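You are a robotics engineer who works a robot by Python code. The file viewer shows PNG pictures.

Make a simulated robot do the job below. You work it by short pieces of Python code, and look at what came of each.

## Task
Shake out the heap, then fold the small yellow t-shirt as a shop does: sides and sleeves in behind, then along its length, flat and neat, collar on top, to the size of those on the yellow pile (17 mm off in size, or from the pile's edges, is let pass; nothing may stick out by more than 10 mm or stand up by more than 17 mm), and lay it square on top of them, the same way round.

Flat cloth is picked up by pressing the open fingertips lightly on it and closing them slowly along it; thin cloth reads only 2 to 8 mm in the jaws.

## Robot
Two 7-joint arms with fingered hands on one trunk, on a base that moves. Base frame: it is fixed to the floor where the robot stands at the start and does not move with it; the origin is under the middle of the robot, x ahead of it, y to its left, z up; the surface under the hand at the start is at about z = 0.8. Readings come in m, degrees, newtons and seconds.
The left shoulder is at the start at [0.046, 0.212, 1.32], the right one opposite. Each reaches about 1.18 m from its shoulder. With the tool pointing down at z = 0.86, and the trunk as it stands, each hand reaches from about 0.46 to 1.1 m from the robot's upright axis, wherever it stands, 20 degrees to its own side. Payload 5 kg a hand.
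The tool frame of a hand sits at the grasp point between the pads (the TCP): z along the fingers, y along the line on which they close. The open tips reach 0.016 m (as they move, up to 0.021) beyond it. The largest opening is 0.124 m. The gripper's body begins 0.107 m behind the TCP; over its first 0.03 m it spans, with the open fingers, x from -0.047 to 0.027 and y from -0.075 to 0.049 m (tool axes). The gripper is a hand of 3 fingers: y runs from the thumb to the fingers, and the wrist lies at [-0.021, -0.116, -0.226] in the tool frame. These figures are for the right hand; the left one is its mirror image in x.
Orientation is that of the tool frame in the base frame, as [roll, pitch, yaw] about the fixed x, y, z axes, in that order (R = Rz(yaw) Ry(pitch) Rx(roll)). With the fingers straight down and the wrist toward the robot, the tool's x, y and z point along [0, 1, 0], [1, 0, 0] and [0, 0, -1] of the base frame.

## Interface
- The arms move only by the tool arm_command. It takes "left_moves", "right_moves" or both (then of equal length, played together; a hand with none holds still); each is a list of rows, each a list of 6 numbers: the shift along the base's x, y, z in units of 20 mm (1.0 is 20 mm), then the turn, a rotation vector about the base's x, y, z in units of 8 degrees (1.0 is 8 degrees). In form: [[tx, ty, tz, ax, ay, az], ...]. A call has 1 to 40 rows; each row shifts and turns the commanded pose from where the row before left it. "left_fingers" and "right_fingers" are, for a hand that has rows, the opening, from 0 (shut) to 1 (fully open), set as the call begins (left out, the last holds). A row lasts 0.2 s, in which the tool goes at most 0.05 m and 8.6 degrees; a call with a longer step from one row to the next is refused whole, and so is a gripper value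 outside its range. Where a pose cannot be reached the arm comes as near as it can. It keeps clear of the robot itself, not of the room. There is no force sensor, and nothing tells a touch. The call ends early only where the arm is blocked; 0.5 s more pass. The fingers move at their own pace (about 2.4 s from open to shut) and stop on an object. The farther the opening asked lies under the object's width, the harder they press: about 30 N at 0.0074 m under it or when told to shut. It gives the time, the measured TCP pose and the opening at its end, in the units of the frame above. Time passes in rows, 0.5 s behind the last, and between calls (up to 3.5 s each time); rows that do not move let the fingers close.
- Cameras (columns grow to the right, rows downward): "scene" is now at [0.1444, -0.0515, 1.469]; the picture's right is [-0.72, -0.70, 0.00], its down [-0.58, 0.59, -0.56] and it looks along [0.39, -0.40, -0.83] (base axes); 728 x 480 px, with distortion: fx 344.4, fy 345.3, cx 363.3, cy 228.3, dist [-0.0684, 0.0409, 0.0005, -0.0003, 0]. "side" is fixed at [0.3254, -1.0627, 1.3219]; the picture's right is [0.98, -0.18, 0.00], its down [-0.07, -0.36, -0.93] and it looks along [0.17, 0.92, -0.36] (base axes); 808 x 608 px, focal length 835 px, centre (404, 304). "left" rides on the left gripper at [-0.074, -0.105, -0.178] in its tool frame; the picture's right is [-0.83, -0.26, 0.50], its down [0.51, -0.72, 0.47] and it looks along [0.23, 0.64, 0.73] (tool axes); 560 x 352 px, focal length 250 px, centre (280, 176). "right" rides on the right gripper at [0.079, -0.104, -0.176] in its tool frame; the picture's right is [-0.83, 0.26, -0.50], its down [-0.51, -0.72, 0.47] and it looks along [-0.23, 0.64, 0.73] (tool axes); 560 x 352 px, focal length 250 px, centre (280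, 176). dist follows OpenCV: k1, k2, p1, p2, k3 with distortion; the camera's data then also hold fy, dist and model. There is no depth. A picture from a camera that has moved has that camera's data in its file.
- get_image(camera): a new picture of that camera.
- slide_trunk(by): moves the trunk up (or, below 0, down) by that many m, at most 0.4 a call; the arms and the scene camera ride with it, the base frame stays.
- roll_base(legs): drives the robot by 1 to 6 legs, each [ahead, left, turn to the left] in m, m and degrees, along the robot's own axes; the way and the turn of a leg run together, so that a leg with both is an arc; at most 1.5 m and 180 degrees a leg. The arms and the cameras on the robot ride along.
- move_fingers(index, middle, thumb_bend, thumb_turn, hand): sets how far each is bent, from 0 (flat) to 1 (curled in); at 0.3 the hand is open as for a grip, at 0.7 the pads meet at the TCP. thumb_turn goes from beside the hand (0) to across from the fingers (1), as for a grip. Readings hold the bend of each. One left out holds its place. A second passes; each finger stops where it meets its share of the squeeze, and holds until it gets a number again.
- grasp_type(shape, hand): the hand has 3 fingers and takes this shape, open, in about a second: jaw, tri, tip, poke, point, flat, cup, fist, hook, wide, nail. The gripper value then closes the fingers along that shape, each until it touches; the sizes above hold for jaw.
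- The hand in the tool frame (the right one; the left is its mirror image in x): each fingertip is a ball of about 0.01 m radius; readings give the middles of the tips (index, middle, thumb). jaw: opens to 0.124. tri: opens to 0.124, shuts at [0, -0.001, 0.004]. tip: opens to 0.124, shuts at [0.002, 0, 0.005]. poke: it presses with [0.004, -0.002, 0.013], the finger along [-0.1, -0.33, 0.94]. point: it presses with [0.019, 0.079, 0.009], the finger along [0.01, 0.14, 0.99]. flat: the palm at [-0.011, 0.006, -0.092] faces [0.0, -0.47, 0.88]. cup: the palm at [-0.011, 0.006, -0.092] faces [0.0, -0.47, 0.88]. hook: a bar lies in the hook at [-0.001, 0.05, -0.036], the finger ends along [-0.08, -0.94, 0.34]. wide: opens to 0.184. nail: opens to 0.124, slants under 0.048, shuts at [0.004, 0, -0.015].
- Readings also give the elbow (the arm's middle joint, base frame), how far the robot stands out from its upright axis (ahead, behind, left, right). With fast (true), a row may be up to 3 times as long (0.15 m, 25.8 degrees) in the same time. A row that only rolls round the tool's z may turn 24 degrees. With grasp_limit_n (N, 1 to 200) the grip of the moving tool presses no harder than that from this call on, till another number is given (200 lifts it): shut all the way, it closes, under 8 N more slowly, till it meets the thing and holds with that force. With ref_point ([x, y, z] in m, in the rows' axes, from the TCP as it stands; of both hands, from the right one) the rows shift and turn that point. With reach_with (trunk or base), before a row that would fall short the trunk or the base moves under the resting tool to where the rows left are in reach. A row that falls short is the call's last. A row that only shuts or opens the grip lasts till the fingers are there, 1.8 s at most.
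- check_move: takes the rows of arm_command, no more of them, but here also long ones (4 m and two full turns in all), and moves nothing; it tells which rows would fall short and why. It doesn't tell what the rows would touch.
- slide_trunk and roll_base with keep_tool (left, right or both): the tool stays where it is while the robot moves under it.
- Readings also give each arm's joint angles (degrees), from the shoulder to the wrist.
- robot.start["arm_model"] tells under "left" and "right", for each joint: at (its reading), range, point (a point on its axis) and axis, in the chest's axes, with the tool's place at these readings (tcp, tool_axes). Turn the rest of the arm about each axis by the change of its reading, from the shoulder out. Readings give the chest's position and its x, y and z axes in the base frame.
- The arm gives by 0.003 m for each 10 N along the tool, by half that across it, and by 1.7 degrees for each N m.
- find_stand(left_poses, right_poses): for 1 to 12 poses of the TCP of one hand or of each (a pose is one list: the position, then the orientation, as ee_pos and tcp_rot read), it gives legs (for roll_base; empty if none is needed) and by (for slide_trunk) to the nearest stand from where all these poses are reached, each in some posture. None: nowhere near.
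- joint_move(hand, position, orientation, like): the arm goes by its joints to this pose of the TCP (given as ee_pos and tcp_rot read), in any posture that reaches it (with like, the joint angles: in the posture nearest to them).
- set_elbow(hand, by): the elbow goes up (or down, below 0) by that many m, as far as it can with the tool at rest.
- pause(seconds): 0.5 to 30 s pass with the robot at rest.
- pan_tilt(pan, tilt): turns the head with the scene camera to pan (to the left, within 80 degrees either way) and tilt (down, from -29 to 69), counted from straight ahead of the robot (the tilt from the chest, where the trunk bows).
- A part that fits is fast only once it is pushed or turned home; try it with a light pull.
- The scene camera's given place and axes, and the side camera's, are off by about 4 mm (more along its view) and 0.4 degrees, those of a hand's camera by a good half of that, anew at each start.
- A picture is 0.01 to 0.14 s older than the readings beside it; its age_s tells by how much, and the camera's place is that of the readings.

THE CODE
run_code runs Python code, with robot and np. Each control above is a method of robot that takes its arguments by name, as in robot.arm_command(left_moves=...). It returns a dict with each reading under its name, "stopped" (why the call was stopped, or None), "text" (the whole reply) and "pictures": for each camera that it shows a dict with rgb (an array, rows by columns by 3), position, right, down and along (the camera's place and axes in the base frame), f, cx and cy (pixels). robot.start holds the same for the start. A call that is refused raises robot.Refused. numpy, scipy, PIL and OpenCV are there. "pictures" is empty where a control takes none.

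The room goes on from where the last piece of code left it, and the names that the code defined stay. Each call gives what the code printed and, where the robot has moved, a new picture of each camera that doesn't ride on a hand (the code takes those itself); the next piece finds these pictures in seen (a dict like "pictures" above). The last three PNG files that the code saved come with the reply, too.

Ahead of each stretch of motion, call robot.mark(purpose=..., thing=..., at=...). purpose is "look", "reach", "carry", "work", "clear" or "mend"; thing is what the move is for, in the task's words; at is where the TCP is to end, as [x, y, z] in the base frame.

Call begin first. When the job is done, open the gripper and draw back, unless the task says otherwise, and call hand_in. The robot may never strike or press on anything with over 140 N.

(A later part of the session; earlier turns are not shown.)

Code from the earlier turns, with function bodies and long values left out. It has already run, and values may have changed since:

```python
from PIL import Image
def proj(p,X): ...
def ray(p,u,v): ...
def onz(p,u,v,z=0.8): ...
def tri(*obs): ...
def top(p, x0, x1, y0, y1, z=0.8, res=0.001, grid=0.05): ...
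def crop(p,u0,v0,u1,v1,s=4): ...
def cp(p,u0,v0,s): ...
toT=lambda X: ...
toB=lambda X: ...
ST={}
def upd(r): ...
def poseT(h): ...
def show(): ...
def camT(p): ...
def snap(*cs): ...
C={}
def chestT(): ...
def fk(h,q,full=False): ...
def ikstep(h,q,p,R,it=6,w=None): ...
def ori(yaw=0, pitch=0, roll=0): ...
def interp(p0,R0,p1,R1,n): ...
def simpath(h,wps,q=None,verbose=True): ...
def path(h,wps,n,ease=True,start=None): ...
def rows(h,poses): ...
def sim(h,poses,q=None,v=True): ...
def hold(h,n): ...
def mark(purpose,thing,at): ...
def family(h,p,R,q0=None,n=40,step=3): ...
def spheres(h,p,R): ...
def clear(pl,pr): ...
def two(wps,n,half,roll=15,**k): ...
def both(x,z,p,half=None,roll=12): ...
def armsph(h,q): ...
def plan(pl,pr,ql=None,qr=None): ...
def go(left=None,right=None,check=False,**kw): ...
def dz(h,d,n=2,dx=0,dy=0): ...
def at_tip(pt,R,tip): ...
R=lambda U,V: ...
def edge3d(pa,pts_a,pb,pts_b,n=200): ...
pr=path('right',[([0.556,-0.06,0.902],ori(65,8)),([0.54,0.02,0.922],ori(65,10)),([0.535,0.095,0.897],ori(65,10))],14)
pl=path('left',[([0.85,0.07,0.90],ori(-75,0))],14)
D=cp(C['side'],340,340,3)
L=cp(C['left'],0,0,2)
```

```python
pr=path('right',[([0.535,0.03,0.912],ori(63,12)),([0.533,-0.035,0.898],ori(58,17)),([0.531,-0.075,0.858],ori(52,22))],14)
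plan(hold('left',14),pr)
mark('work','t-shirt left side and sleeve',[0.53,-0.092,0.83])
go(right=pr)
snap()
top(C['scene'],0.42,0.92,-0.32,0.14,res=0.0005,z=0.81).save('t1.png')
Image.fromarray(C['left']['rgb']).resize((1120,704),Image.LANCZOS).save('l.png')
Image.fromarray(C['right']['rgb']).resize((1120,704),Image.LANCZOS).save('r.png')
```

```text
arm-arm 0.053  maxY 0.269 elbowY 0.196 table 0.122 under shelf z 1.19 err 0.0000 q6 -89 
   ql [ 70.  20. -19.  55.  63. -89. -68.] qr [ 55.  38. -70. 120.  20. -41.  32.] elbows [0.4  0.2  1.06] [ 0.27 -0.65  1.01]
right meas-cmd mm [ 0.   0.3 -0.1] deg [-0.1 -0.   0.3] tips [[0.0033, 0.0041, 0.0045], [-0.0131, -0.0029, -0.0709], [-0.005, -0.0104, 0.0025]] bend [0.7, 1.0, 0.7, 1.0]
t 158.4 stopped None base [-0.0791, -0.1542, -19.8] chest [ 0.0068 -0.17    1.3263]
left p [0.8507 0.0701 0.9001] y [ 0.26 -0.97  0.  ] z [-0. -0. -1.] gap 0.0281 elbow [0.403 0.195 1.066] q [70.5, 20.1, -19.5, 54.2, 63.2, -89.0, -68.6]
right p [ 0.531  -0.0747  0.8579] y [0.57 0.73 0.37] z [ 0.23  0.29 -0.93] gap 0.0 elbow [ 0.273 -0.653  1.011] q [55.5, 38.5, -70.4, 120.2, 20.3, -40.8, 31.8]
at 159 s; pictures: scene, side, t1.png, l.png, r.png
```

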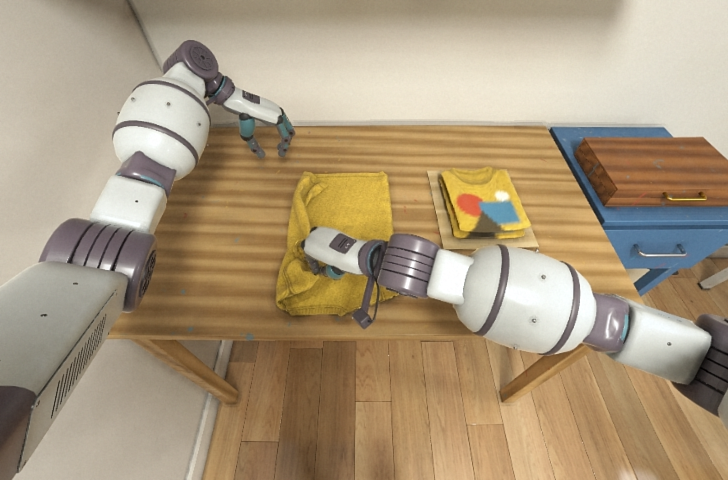

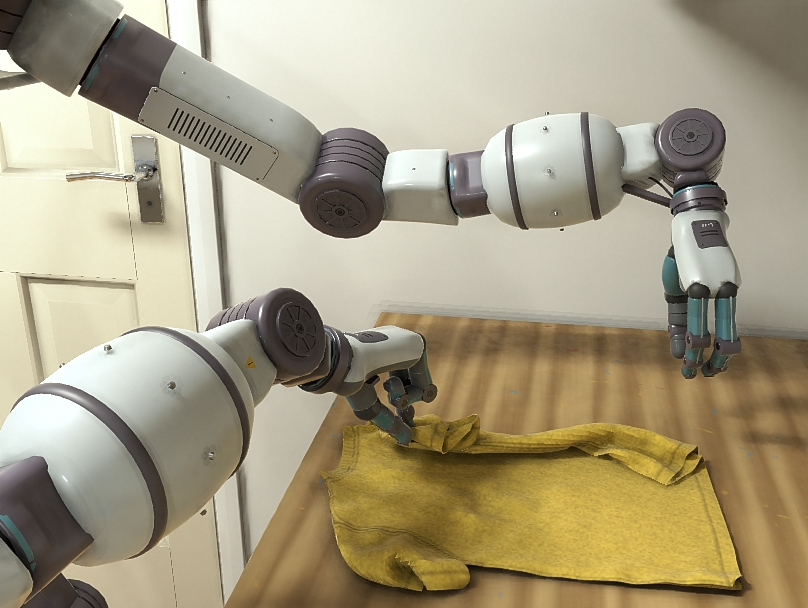

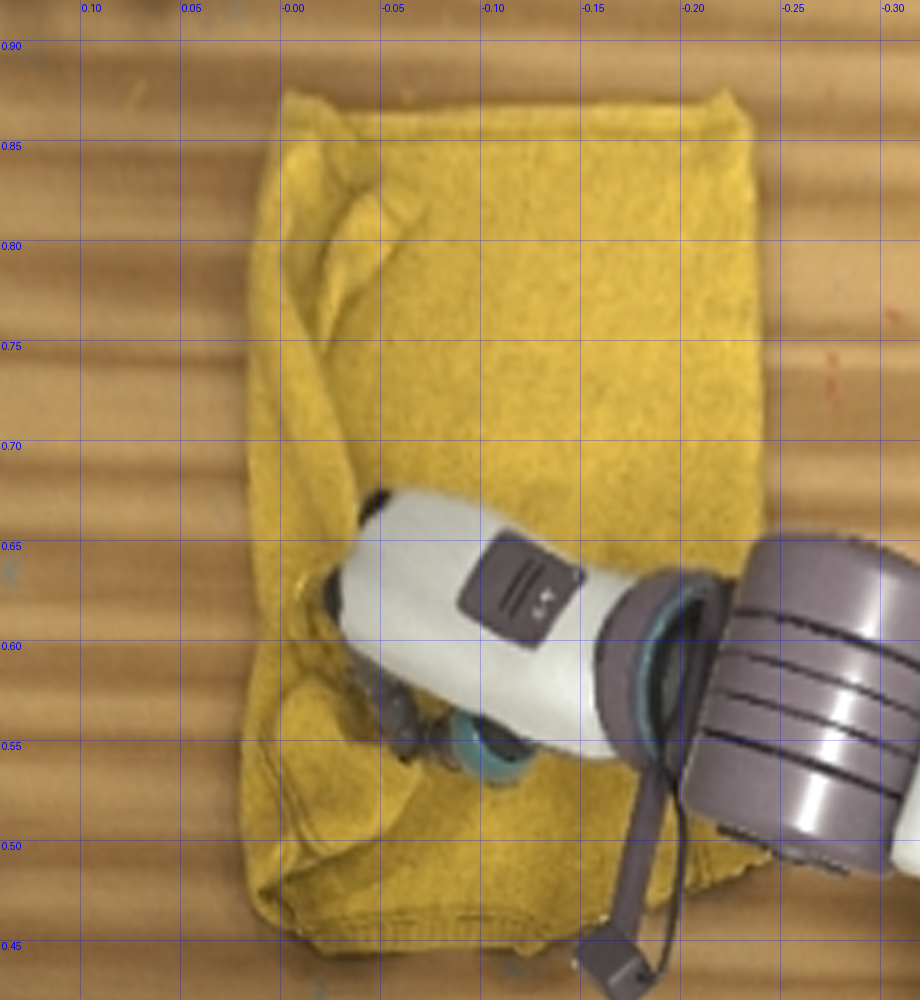

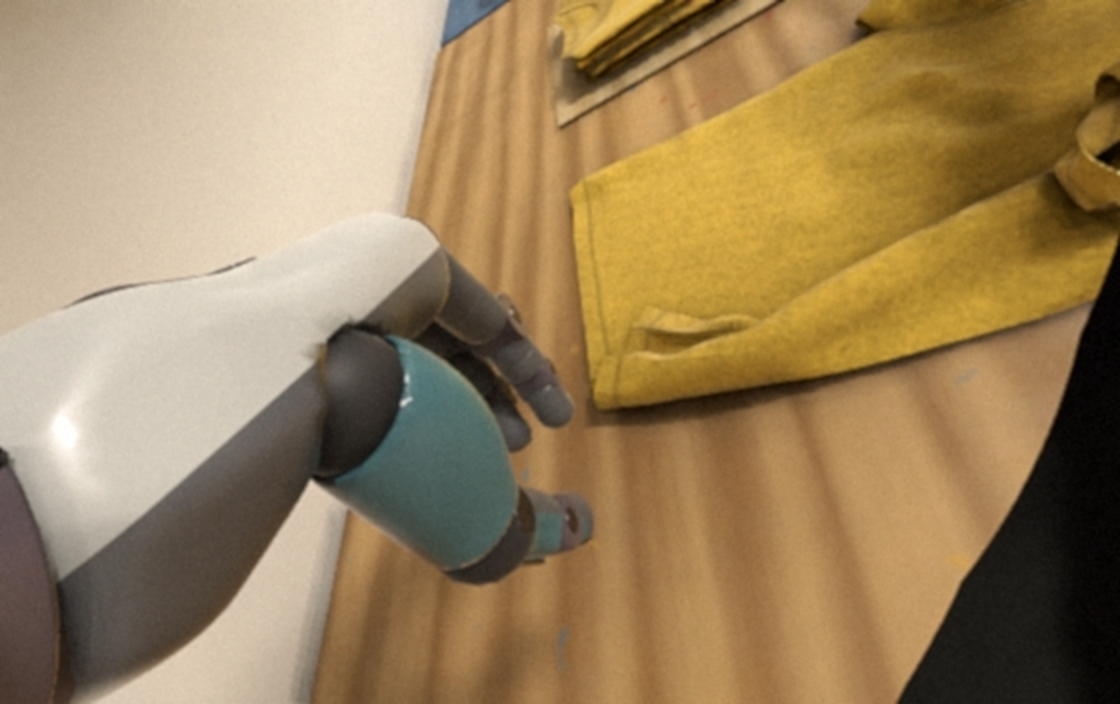

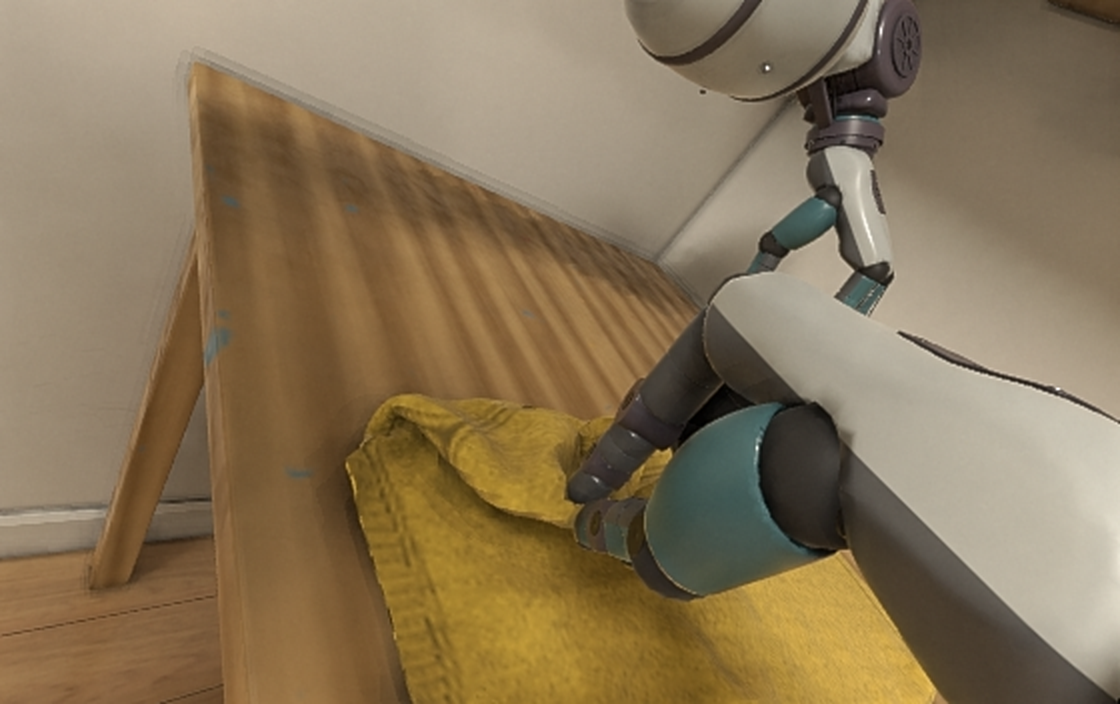

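```python
A=crop(C['side'],560,410,720,500,6); B=crop(C['left'],285,130,425,215,6); Cc=crop(C['scene'],285,165,335,225,8)
W=Image.new('RGB',(1360,1050)); W.paste(A,(0,0)); W.paste(B,(0,540)); W.paste(Cc,(960,0)); W.save('a.png')
```

```text
at 159 s; pictures: a.png
```

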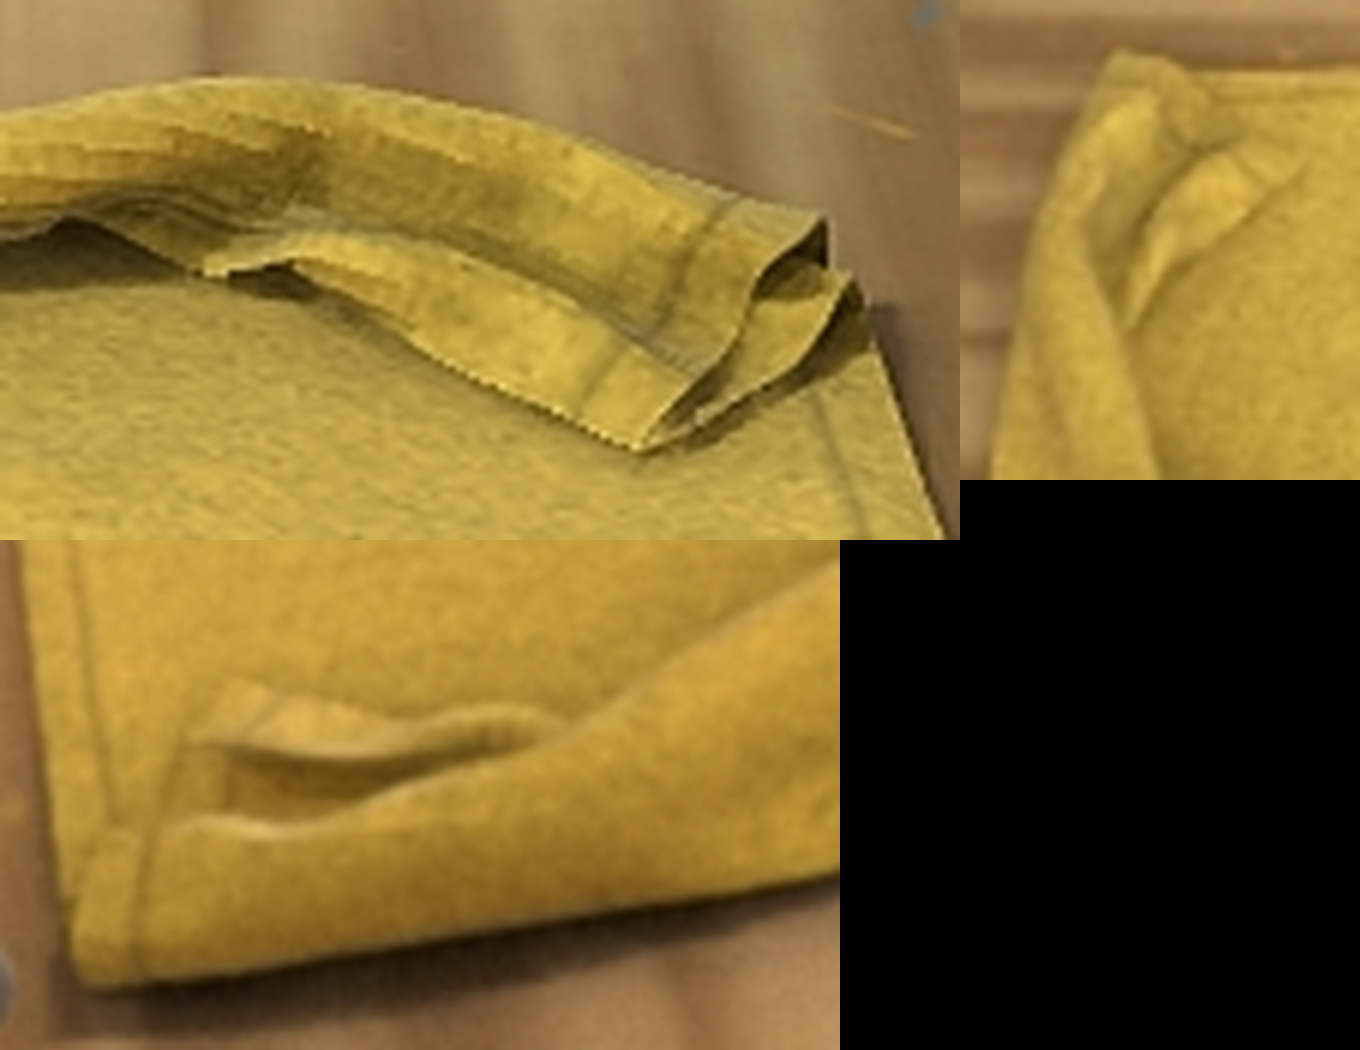

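```python
D=cp(C['side'],560,410,6); L0=cp(C['left'],285,130,6); L=lambda U,V:L0(U,V-540); S0_=cp(C['scene'],285,165,8); S=lambda U,V:S0_(U-960,V)
print('corner',*tri(D(640,450),L(240,682),S(1305,163))); print('seam end',*tri(D(700,378),L(187,742))); print('seam stitch',*tri(D(640,340),L(228,742)))
edge3d(D,[(560,295),(480,255),(400,232)],L,[(187,742),(260,750),(340,760),(420,757),(520,745)])
edge3d(D,[(580,420),(480,380),(380,318),(290,262)],L,[(240,682),(330,703),(410,717),(480,705),(560,712)])
edge3d(D,[(760,275),(600,200),(450,150)],L,[(165,828),(230,818),(300,835),(380,800),(470,770),(560,735)])
pl=path('left',[([0.83,0.0,0.885],ori(-92,0)),([0.808,-0.044,0.85],ori(-105,0))],9)
plan(pl,hold('right',9)); go(left=pl,check=True)
mark('mend','t-shirt left hem corner',[0.808,-0.044,0.824])
go(left=pl,lf=0.2)
snap()
A=crop(C['side'],560,370,740,500,5); B=crop(C['left'],220,150,400,330,5)
W=Image.new('RGB',(1800,900)); W.paste(A,(0,0)); W.paste(B,(900,0)); W.save('a.png')
```

```text
corner [ 0.8222 -0.071   0.8028] [array([ 0.9, -0.1]), array([-1.1, -1.1]), array([-0.6,  0.9])]
seam end [ 0.834  -0.0527  0.8078] [array([ 0.4, -0.1]), array([ 0.3, -0. ])]
seam stitch [ 0.8236 -0.0464  0.811 ] [array([ 0.3, -0.1]), array([ 0.2, -0. ])]
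(560, 295) [ 0.8097 -0.0361  0.8129]
(480, 255) [ 0.7955 -0.0277  0.8151]
(400, 232) [ 0.781  -0.0225  0.8156]
(580, 420) [ 0.8118 -0.0618  0.8021]
(480, 380) [ 0.7949 -0.05    0.8014]
(380, 318) [ 0.777  -0.0387  0.8061]
(290, 262) [ 0.7605 -0.0288  0.8107]
(760, 275) [ 0.8437 -0.0277  0.8148]
(600, 200) [ 0.8183 -0.0157  0.8224]
(450, 150) [ 0.7904 -0.0089  0.8267]
arm-arm 0.140  maxY 0.261 elbowY 0.191 table 0.122 under shelf z 1.19 err 0.0000 q6 -97 
   ql [ 72.  13. -27.  49.  66. -97. -90.] qr [ 55.  38. -70. 120.  20. -41.  32.] elbows [0.42 0.13 1.06] [ 0.27 -0.65  1.01]
sim left err 0.000 elbow [0.421 0.13  1.063] maxY 0.191 minZ 1.063 q [ 72.  13. -27.  49.  66. -97. -90.] q6min -97
  max step 0.018 m 4.2 deg
every row is in reach
left fingertips at the last pose, as now bent (base frame): [[0.725, -0.331, 0.845], [0.745, -0.345, 0.845], [0.761, -0.294, 0.846]]
left meas-cmd mm [ 0.2 -0.4 -0.1] deg [-0.  -0.1  0.1] tips [[-0.0083, 0.0212, 0.0052], [0.0147, 0.0221, 0.0036], [0.0007, -0.0233, 0.0026]] bend [0.63, 0.62, 0.61, 1.0]
t 160.8 stopped None base [-0.0791, -0.1542, -19.8] chest [ 0.0069 -0.17    1.3262]
left p [ 0.8082 -0.0444  0.8499] y [-0.26 -0.97  0.  ] z [ 0. -0. -1.] gap 0.0268 elbow [0.421 0.129 1.062] q [71.6, 12.5, -26.9, 48.7, 65.9, -96.9, -89.7]
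right p [ 0.5309 -0.0747  0.8577] y [0.57 0.73 0.37] z [ 0.23  0.29 -0.93] gap 0.0 elbow [ 0.273 -0.653  1.011] q [55.5, 38.5, -70.4, 120.3, 20.3, -40.9, 31.8]
at 161 s; pictures: scene, side, a.png
```

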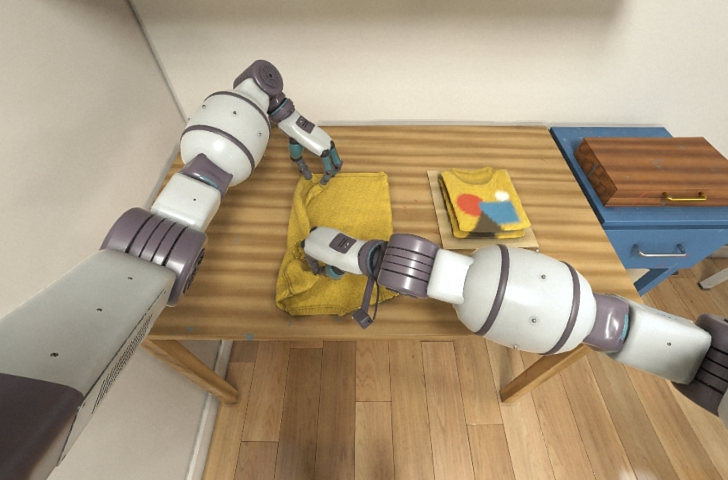

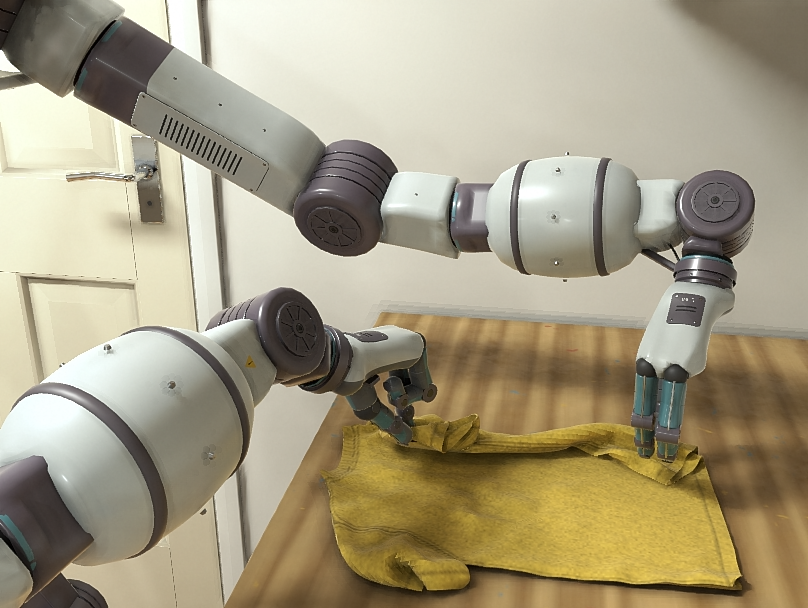

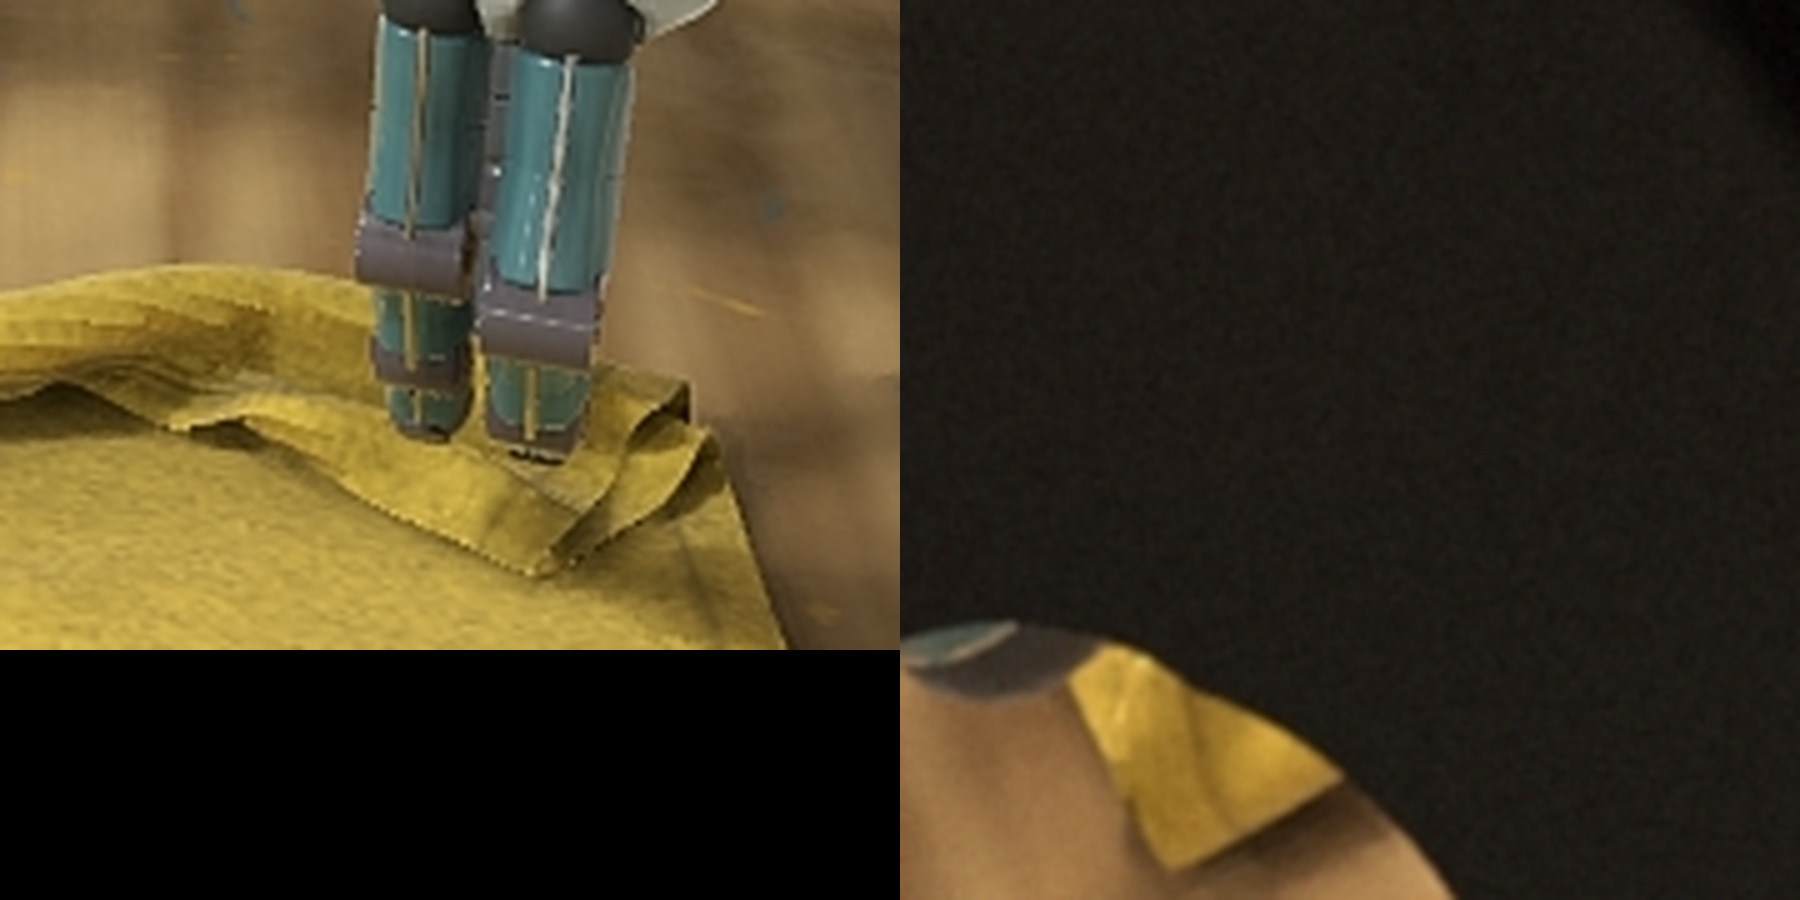

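```python
go(left=path('left',[([0.810,-0.046,0.8225],ori(-105,0))],4))
go(left=hold('left',4),lf=0)
snap('side'); crop(C['side'],560,370,740,500,4).save('a0.png')
pl=path('left',[([0.818,-0.047,0.842],ori(-102,-3)),([0.846,-0.055,0.84],ori(-92,-12))],8)
pr=path('right',[([0.531,-0.084,0.845],ori(50,24))],8)
plan(pl,pr)
go(left=pl,right=pr)
snap()
top(C['scene'],0.42,0.92,-0.32,0.14,res=0.0005,z=0.81).save('t1.png')
crop(C['side'],340,380,760,520,3).save('b.png')
```

```text
left meas-cmd mm [ 0.  -0.1 -1.1] deg [-0.  -0.1  0.2] tips [[-0.0083, 0.0212, 0.0052], [0.0147, 0.0221, 0.0036], [0.0007, -0.0233, 0.0026]] bend [0.63, 0.62, 0.61, 1.0]
t 162.0 stopped None base [-0.0791, -0.1542, -19.8] chest [ 0.007  -0.17    1.3262]
left p [ 0.81   -0.0461  0.8214] y [-0.26 -0.97  0.  ] z [ 0. -0. -1.] gap 0.0268 elbow [0.422 0.121 1.06 ] q [71.5, 11.5, -27.3, 44.8, 65.3, -94.7, -92.4]
right p [ 0.5309 -0.0748  0.8575] y [0.57 0.74 0.37] z [ 0.23  0.29 -0.93] gap 0.0 elbow [ 0.273 -0.653  1.01 ] q [55.5, 38.5, -70.4, 120.3, 20.3, -40.9, 31.8]
left meas-cmd mm [-0.  -0.  -0.6] deg [-0.  -0.1  0.2] tips [[-0.0084, 0.0047, 0.0051], [0.0153, 0.0026, 0.0054], [0.0015, -0.007, 0.0054]] bend [0.7, 0.71, 0.7, 1.0]
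t 164.4 stopped None base [-0.0791, -0.1542, -19.8] chest [ 0.0069 -0.1699  1.3262]
left p [ 0.81   -0.046   0.8219] y [-0.26 -0.97  0.  ] z [ 0. -0. -1.] gap 0.0 elbow [0.421 0.122 1.06 ] q [71.5, 11.6, -27.3, 44.9, 65.3, -94.7, -92.4]
right p [ 0.5308 -0.0747  0.8575] y [0.57 0.74 0.37] z [ 0.23  0.29 -0.93] gap 0.0 elbow [ 0.273 -0.653  1.011] q [55.5, 38.5, -70.4, 120.2, 20.3, -40.9, 31.8]
arm-arm 0.133  maxY 0.189 elbowY 0.124 table 0.106 under shelf z 1.16 err 0.0000 q6 -95 
   ql [ 75.  10. -32.  45.  55. -89. -77.] qr [ 51.  39. -68. 120.  15. -39.  34.] elbows [0.44 0.1  1.08] [ 0.25 -0.66  1.  ]
left meas-cmd mm [ 0.2 -0.7 -1.2] deg [-0.1  0.2  0.1] tips [[-0.0084, 0.0063, 0.0045], [0.0165, 0.0036, 0.0038], [0.0024, -0.0043, 0.0027]] bend [0.71, 0.71, 0.7, 1.0]
right meas-cmd mm [ 0.4 -0.5 -1. ] deg [-0.1  0.3  0.2] tips [[0.0044, 0.0029, 0.0057], [-0.0131, -0.0029, -0.0709], [-0.005, -0.0104, 0.0025]] bend [0.7, 1.0, 0.7, 1.0]
t 166.8 stopped None base [-0.0791, -0.1542, -19.8] chest [ 0.0071 -0.1702  1.3262]
left p [ 0.8462 -0.0557  0.8388] y [-0.03 -0.98 -0.21] z [ 0.    0.21 -0.98] gap 0.0 elbow [0.437 0.102 1.08 ] q [74.7, 9.4, -31.3, 44.9, 55.3, -89.0, -77.0]
right p [ 0.5314 -0.0845  0.844 ] y [0.59 0.7  0.4 ] z [ 0.25  0.31 -0.92] gap 0.0 elbow [ 0.249 -0.657  0.998] q [51.5, 39.1, -68.4, 119.9, 15.8, -38.6, 33.6]
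at 169 s; pictures: scene, side, a0.png, t1.png, b.png
```

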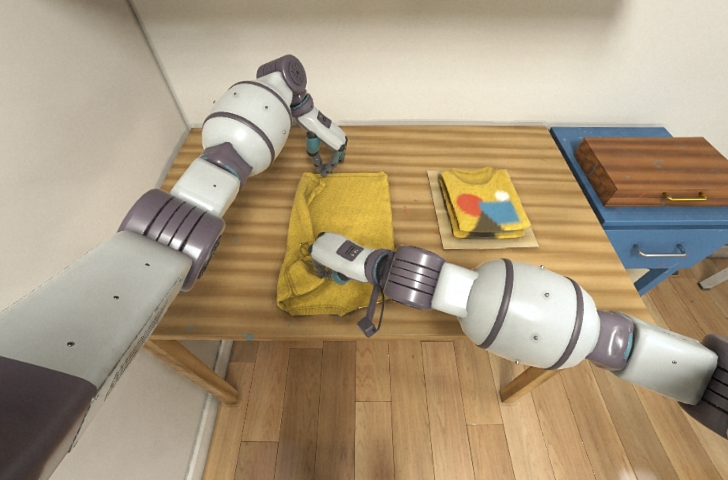

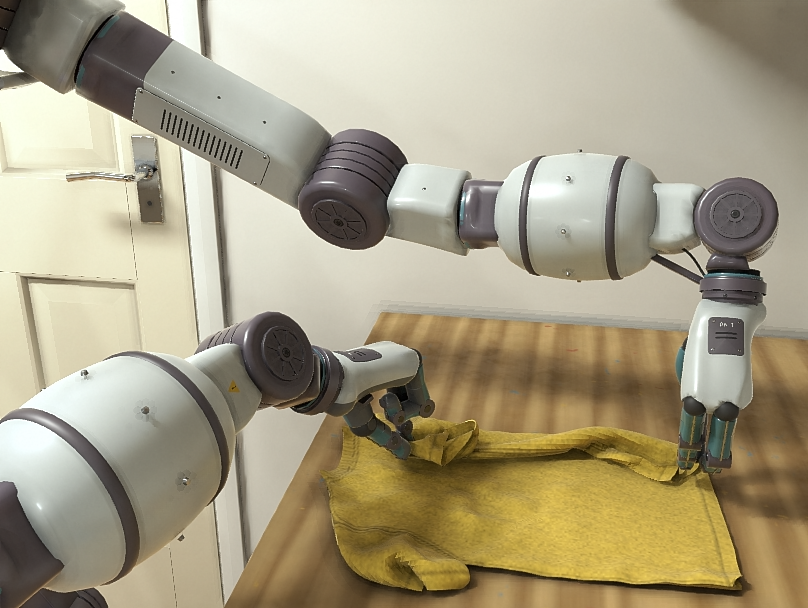

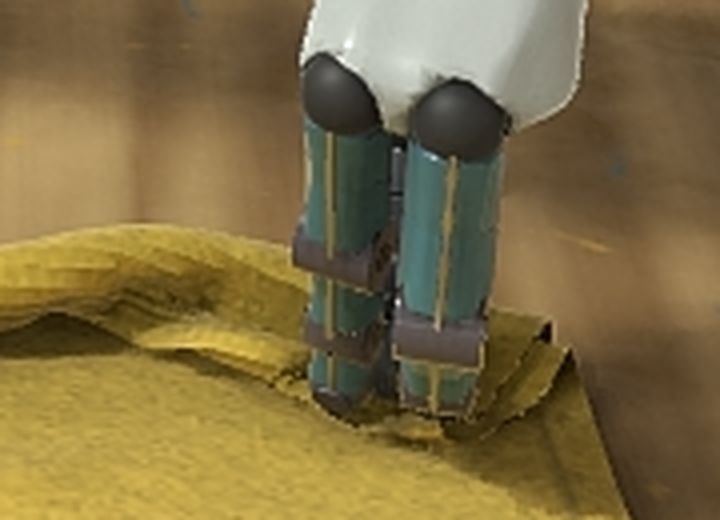

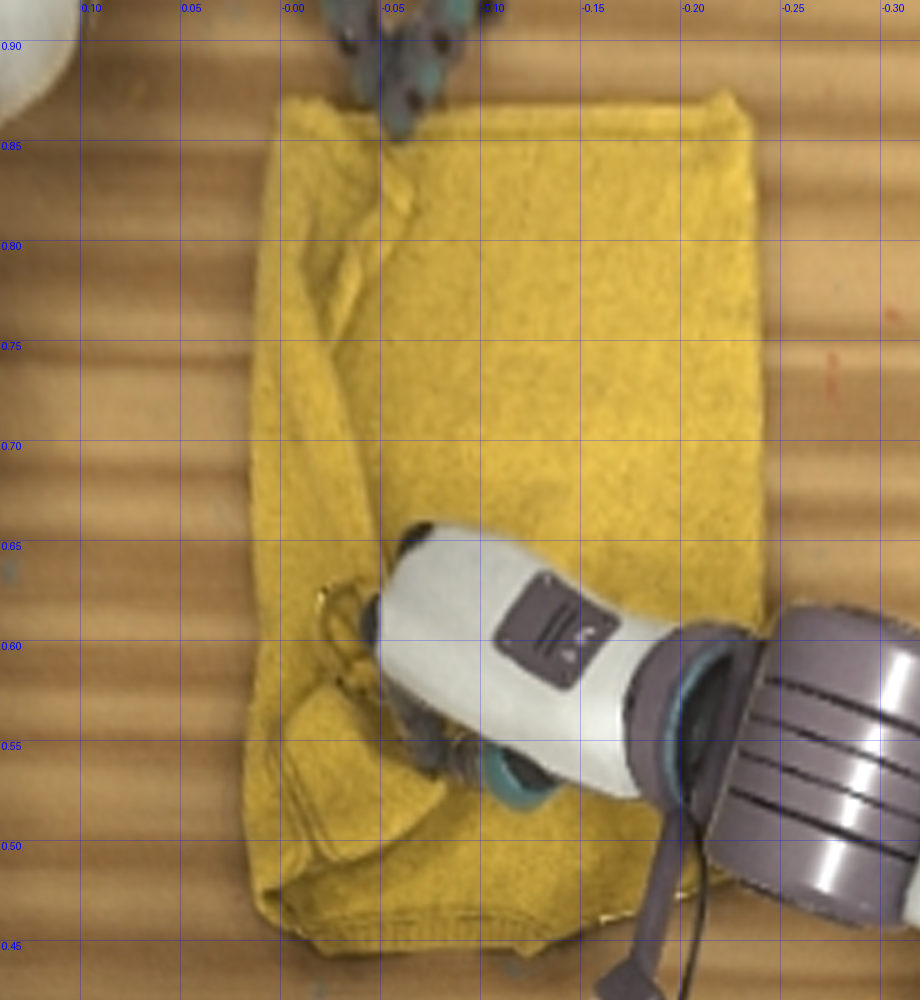

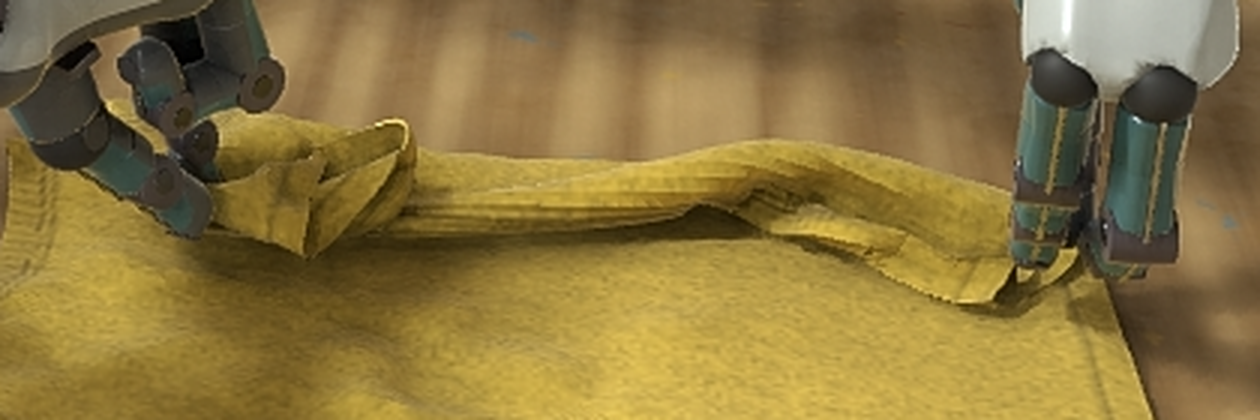

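```python
snap('scene','side','left','right')
show()
from PIL import Image
im=top(C['scene'],0.42,0.92,-0.32,0.14,res=0.0005,z=0.81)
print(type(im))
import inspect
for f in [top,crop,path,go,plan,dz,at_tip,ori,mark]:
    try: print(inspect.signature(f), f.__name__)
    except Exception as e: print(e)
```

```text
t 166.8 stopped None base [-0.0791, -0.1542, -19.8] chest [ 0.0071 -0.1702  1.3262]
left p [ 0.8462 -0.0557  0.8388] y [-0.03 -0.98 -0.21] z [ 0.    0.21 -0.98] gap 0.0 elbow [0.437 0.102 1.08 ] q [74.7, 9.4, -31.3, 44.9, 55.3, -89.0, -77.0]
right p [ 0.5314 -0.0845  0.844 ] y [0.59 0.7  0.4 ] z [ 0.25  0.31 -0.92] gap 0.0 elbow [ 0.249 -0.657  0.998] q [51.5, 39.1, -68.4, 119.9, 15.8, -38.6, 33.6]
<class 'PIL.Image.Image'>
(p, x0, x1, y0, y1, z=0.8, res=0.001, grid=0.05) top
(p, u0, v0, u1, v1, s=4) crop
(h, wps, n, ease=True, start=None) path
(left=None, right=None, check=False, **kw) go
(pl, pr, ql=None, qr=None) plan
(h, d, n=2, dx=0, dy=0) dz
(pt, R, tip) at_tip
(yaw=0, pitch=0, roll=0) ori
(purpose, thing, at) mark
at 173 s; pictures: none, as the robot has not moved
```

```python
top(C['scene'],0.42,0.92,-0.32,0.14,res=0.0005,z=0.81).save('a.png')
crop(C['side'],340,340,760,520,3).save('b.png')
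Image.fromarray(C['scene']['rgb']).resize((1456,960)).save('c.png')
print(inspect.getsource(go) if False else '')
```

```text
at 173 s; pictures: a.png, b.png, c.png
```

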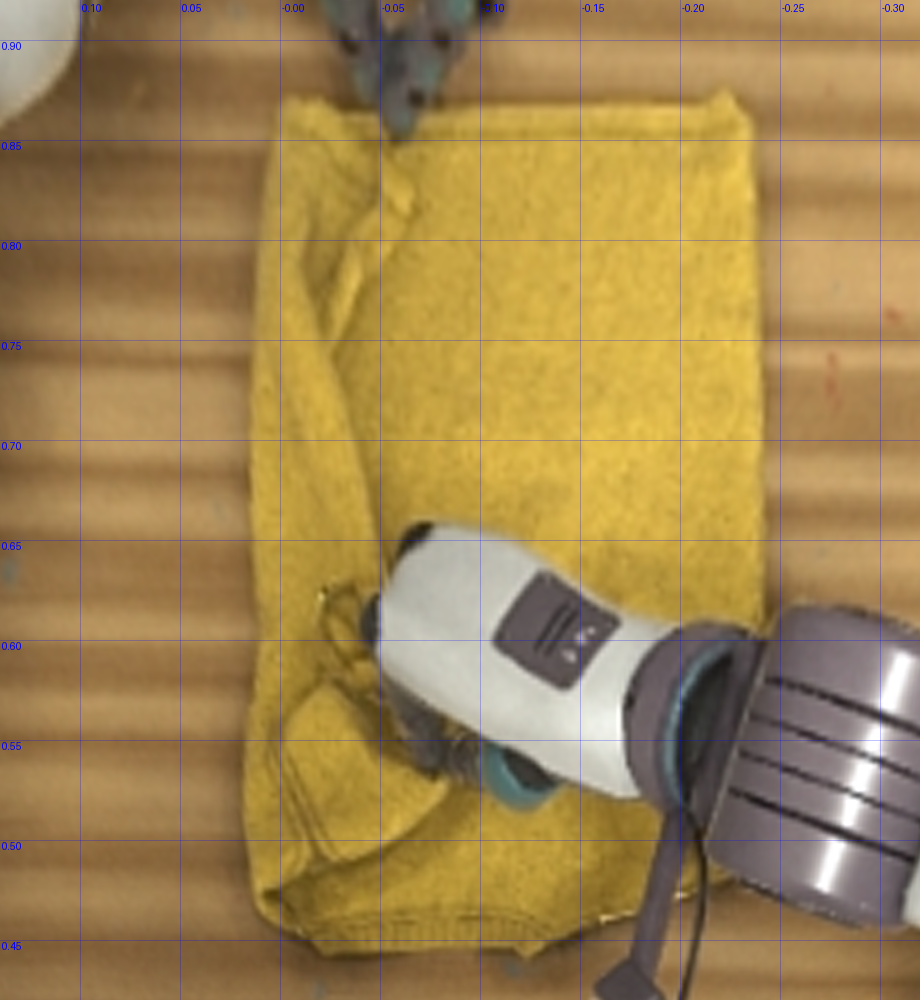

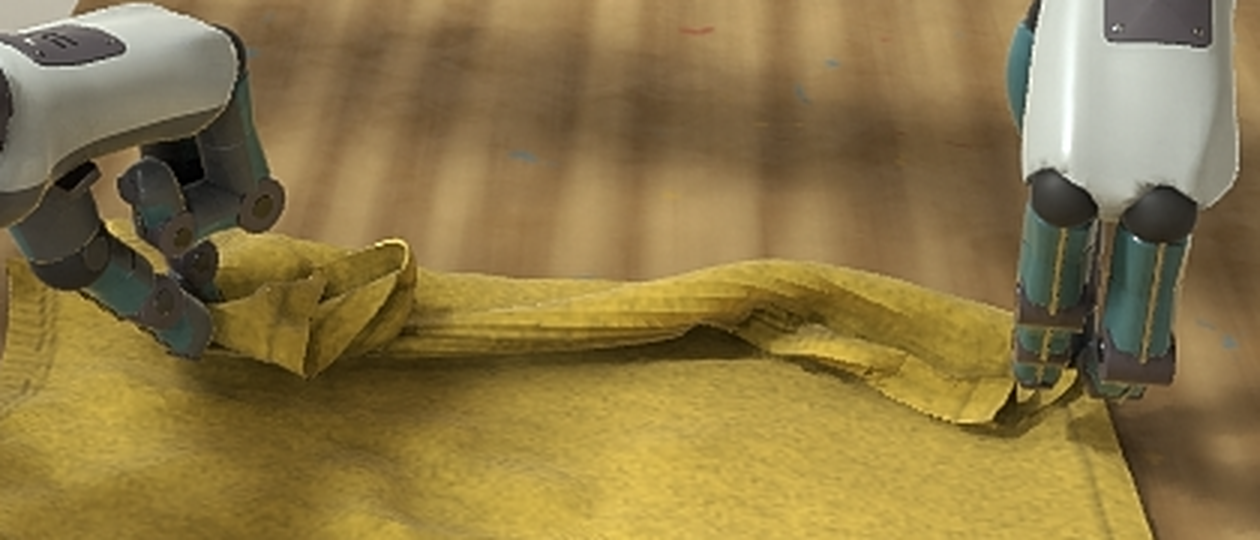

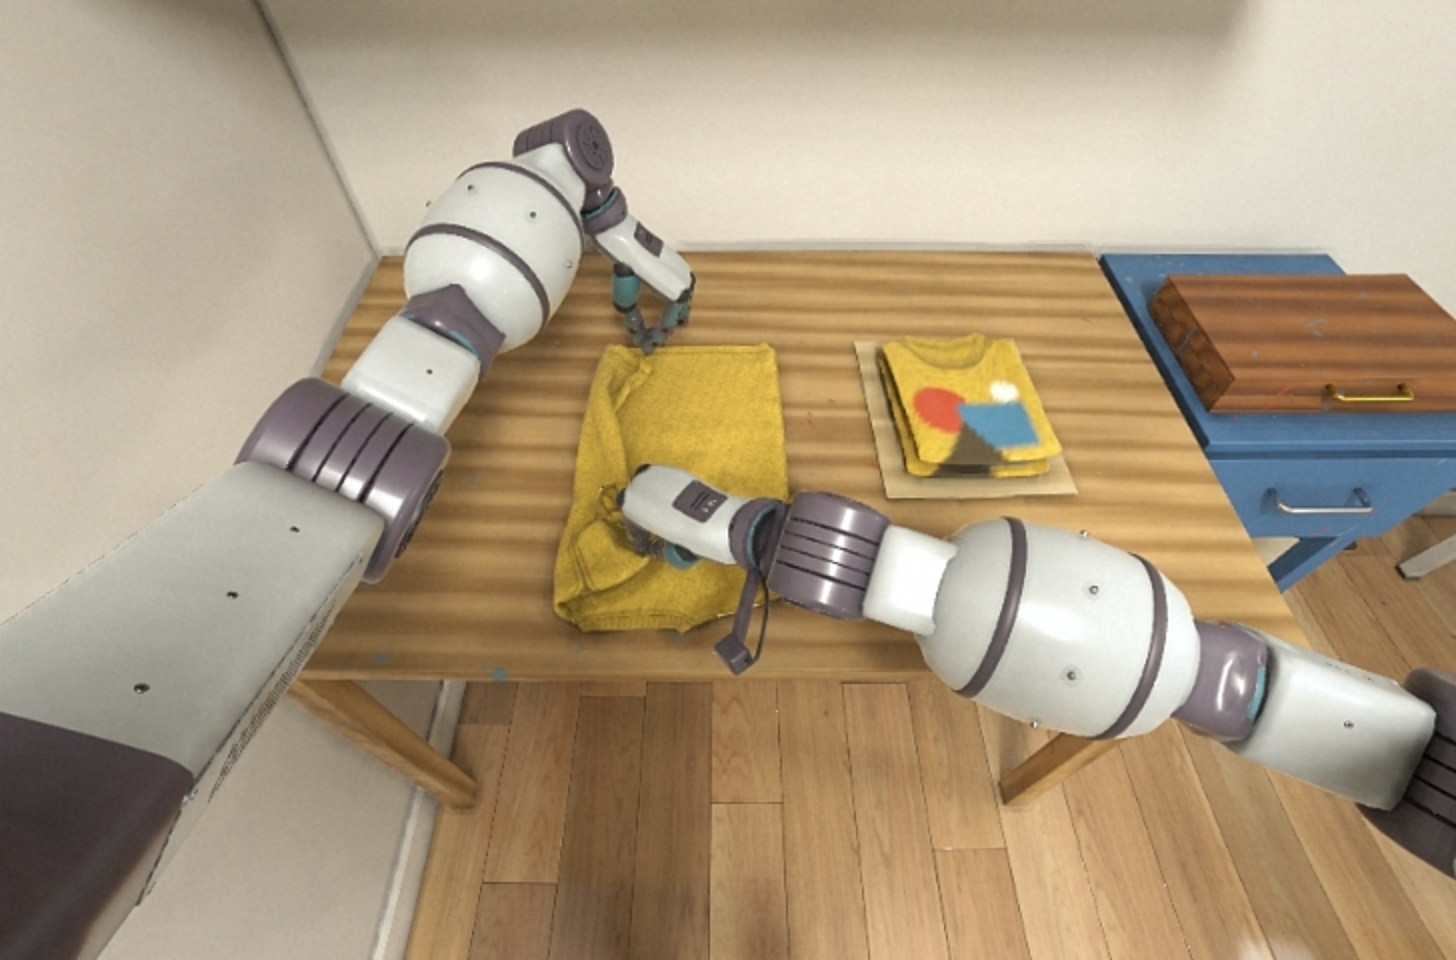

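```python
crop(C['side'],560,410,740,500,7).save('a.png')
crop(C['scene'],285,155,355,235,12).save('b.png')
Image.fromarray(C['right']['rgb']).resize((1120,704)).save('c.png')
print(ST.keys())
```

```text
dict_keys(['stopped', 'time_s', 'left_ee_pos', 'left_tcp_rot', 'left_finger_gap', 'left_shape', 'left_bend', 'left_fingertips', 'left_joint angles', 'left_elbow', 'right_ee_pos', 'right_tcp_rot', 'right_finger_gap', 'right_shape', 'right_bend', 'right_fingertips', 'right_joint angles', 'right_elbow', 'trunk travel left (down, up)', 'robot x, y, heading', 'stands out', 'chest position', 'chest axes', 'head pan, tilt', 'arm_model', "right joints allow a turn about the tool's z of", "left joints allow a turn about the tool's z of"])
at 173 s; pictures: a.png, b.png, c.png
```

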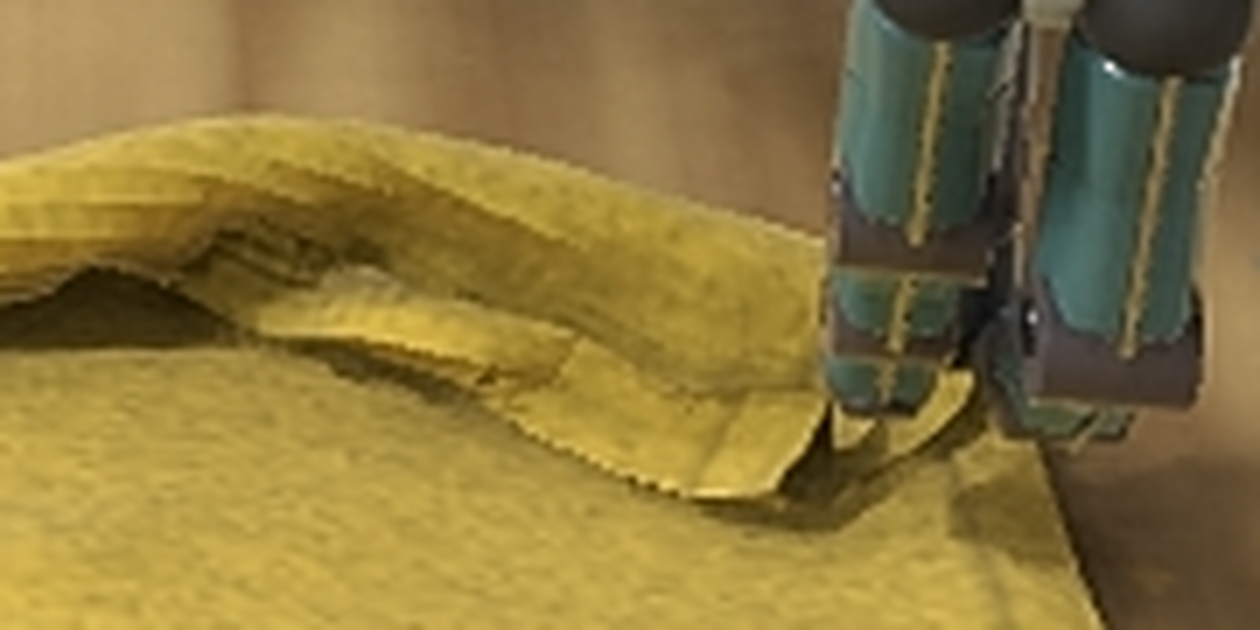

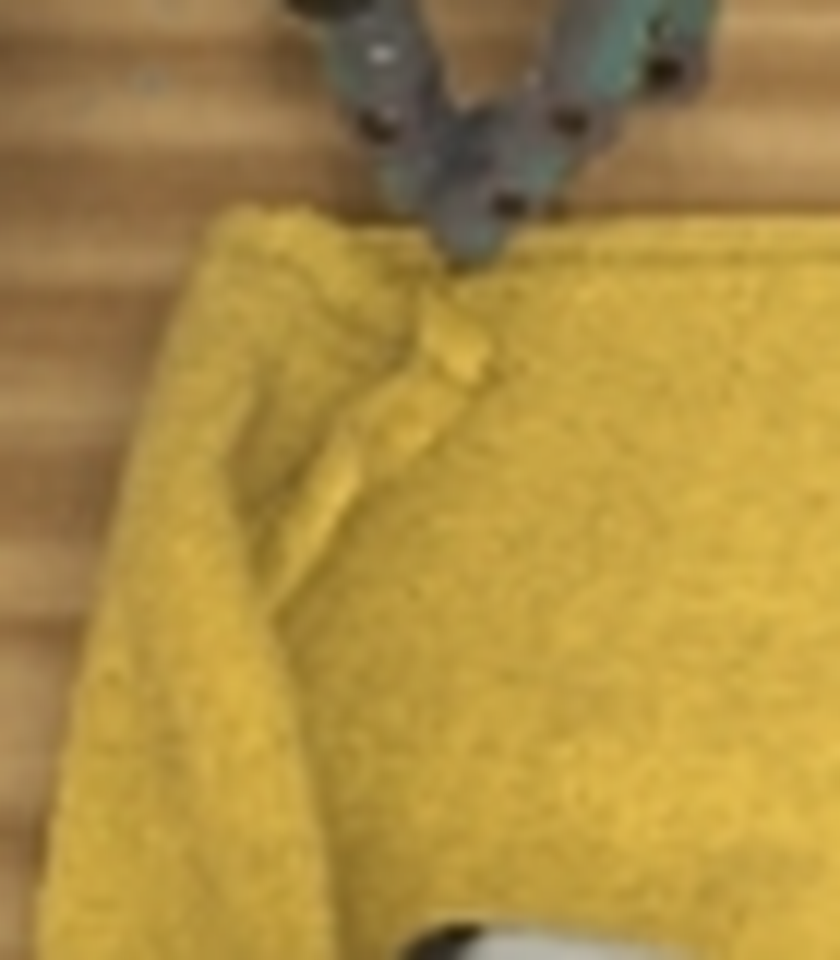

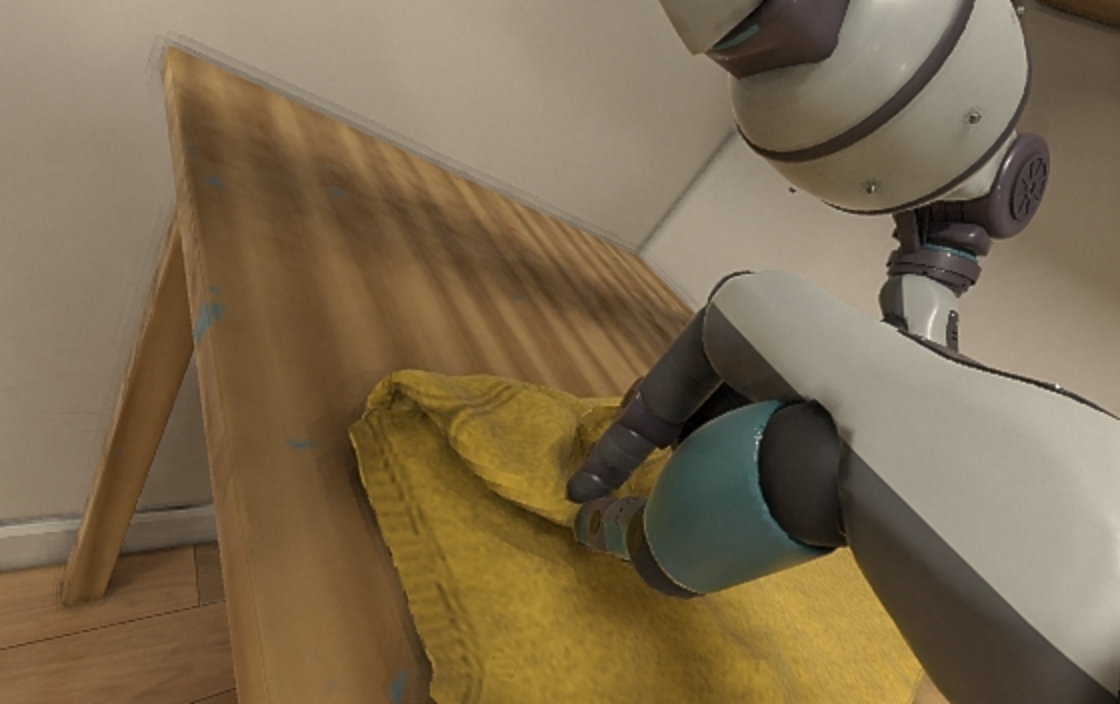

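```python
sd=cp(C['side'],560,410,7); sc=cp(C['scene'],285,155,12)
for nm,a,b in [('A',(770,492),(490,360)),('A2',(700,490),(480,380)),('B',(825,395),(435,290)),('k',(580,340),(350,430)),('r',(330,275),(285,560)),('hem',(970,375),(360,240))]:
    print(nm,tri(sd(*a),sc(*b)))
print(ST['left_fingertips'],ST['right_fingertips'])
print([toT(np.array(x)) for x in ST['left_fingertips']] if isinstance(ST['left_fingertips'],list) else '')
```

```text
A (array([ 0.8248, -0.0662,  0.8057]), [array([-0.2,  0.2]), array([-0. , -0.1])])
A2 (array([ 0.8155, -0.0652,  0.806 ]), [array([ 1. , -1.1]), array([0.2, 0.5])])
B (array([ 0.8339, -0.0544,  0.8177]), [array([ 0.4, -0.4]), array([0.1, 0.2])])
k (array([ 0.7974, -0.0371,  0.8121]), [array([-0.7,  0.6]), array([-0.1, -0.4])])
r (array([ 0.7578, -0.0264,  0.8135]), [array([-1.1,  1. ]), array([-0.2, -0.6])])
hem (array([ 0.8594, -0.0339,  0.8106]), [array([-0.2,  0.2]), array([-0. , -0.1])])
[[-0.0084, 0.0063, 0.0045], [0.0165, 0.0036, 0.0038], [0.0024, -0.0043, 0.0027]] [[0.0044, 0.0029, 0.0057], [-0.0131, -0.0029, -0.0709], [-0.005, -0.0104, 0.0025]]
[array([-0.01  ,  0.0031,  0.0045]), array([0.0143, 0.009 , 0.0038]), array([ 0.0037, -0.0032,  0.0027])]
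at 173 s; pictures: none, as the robot has not moved
```

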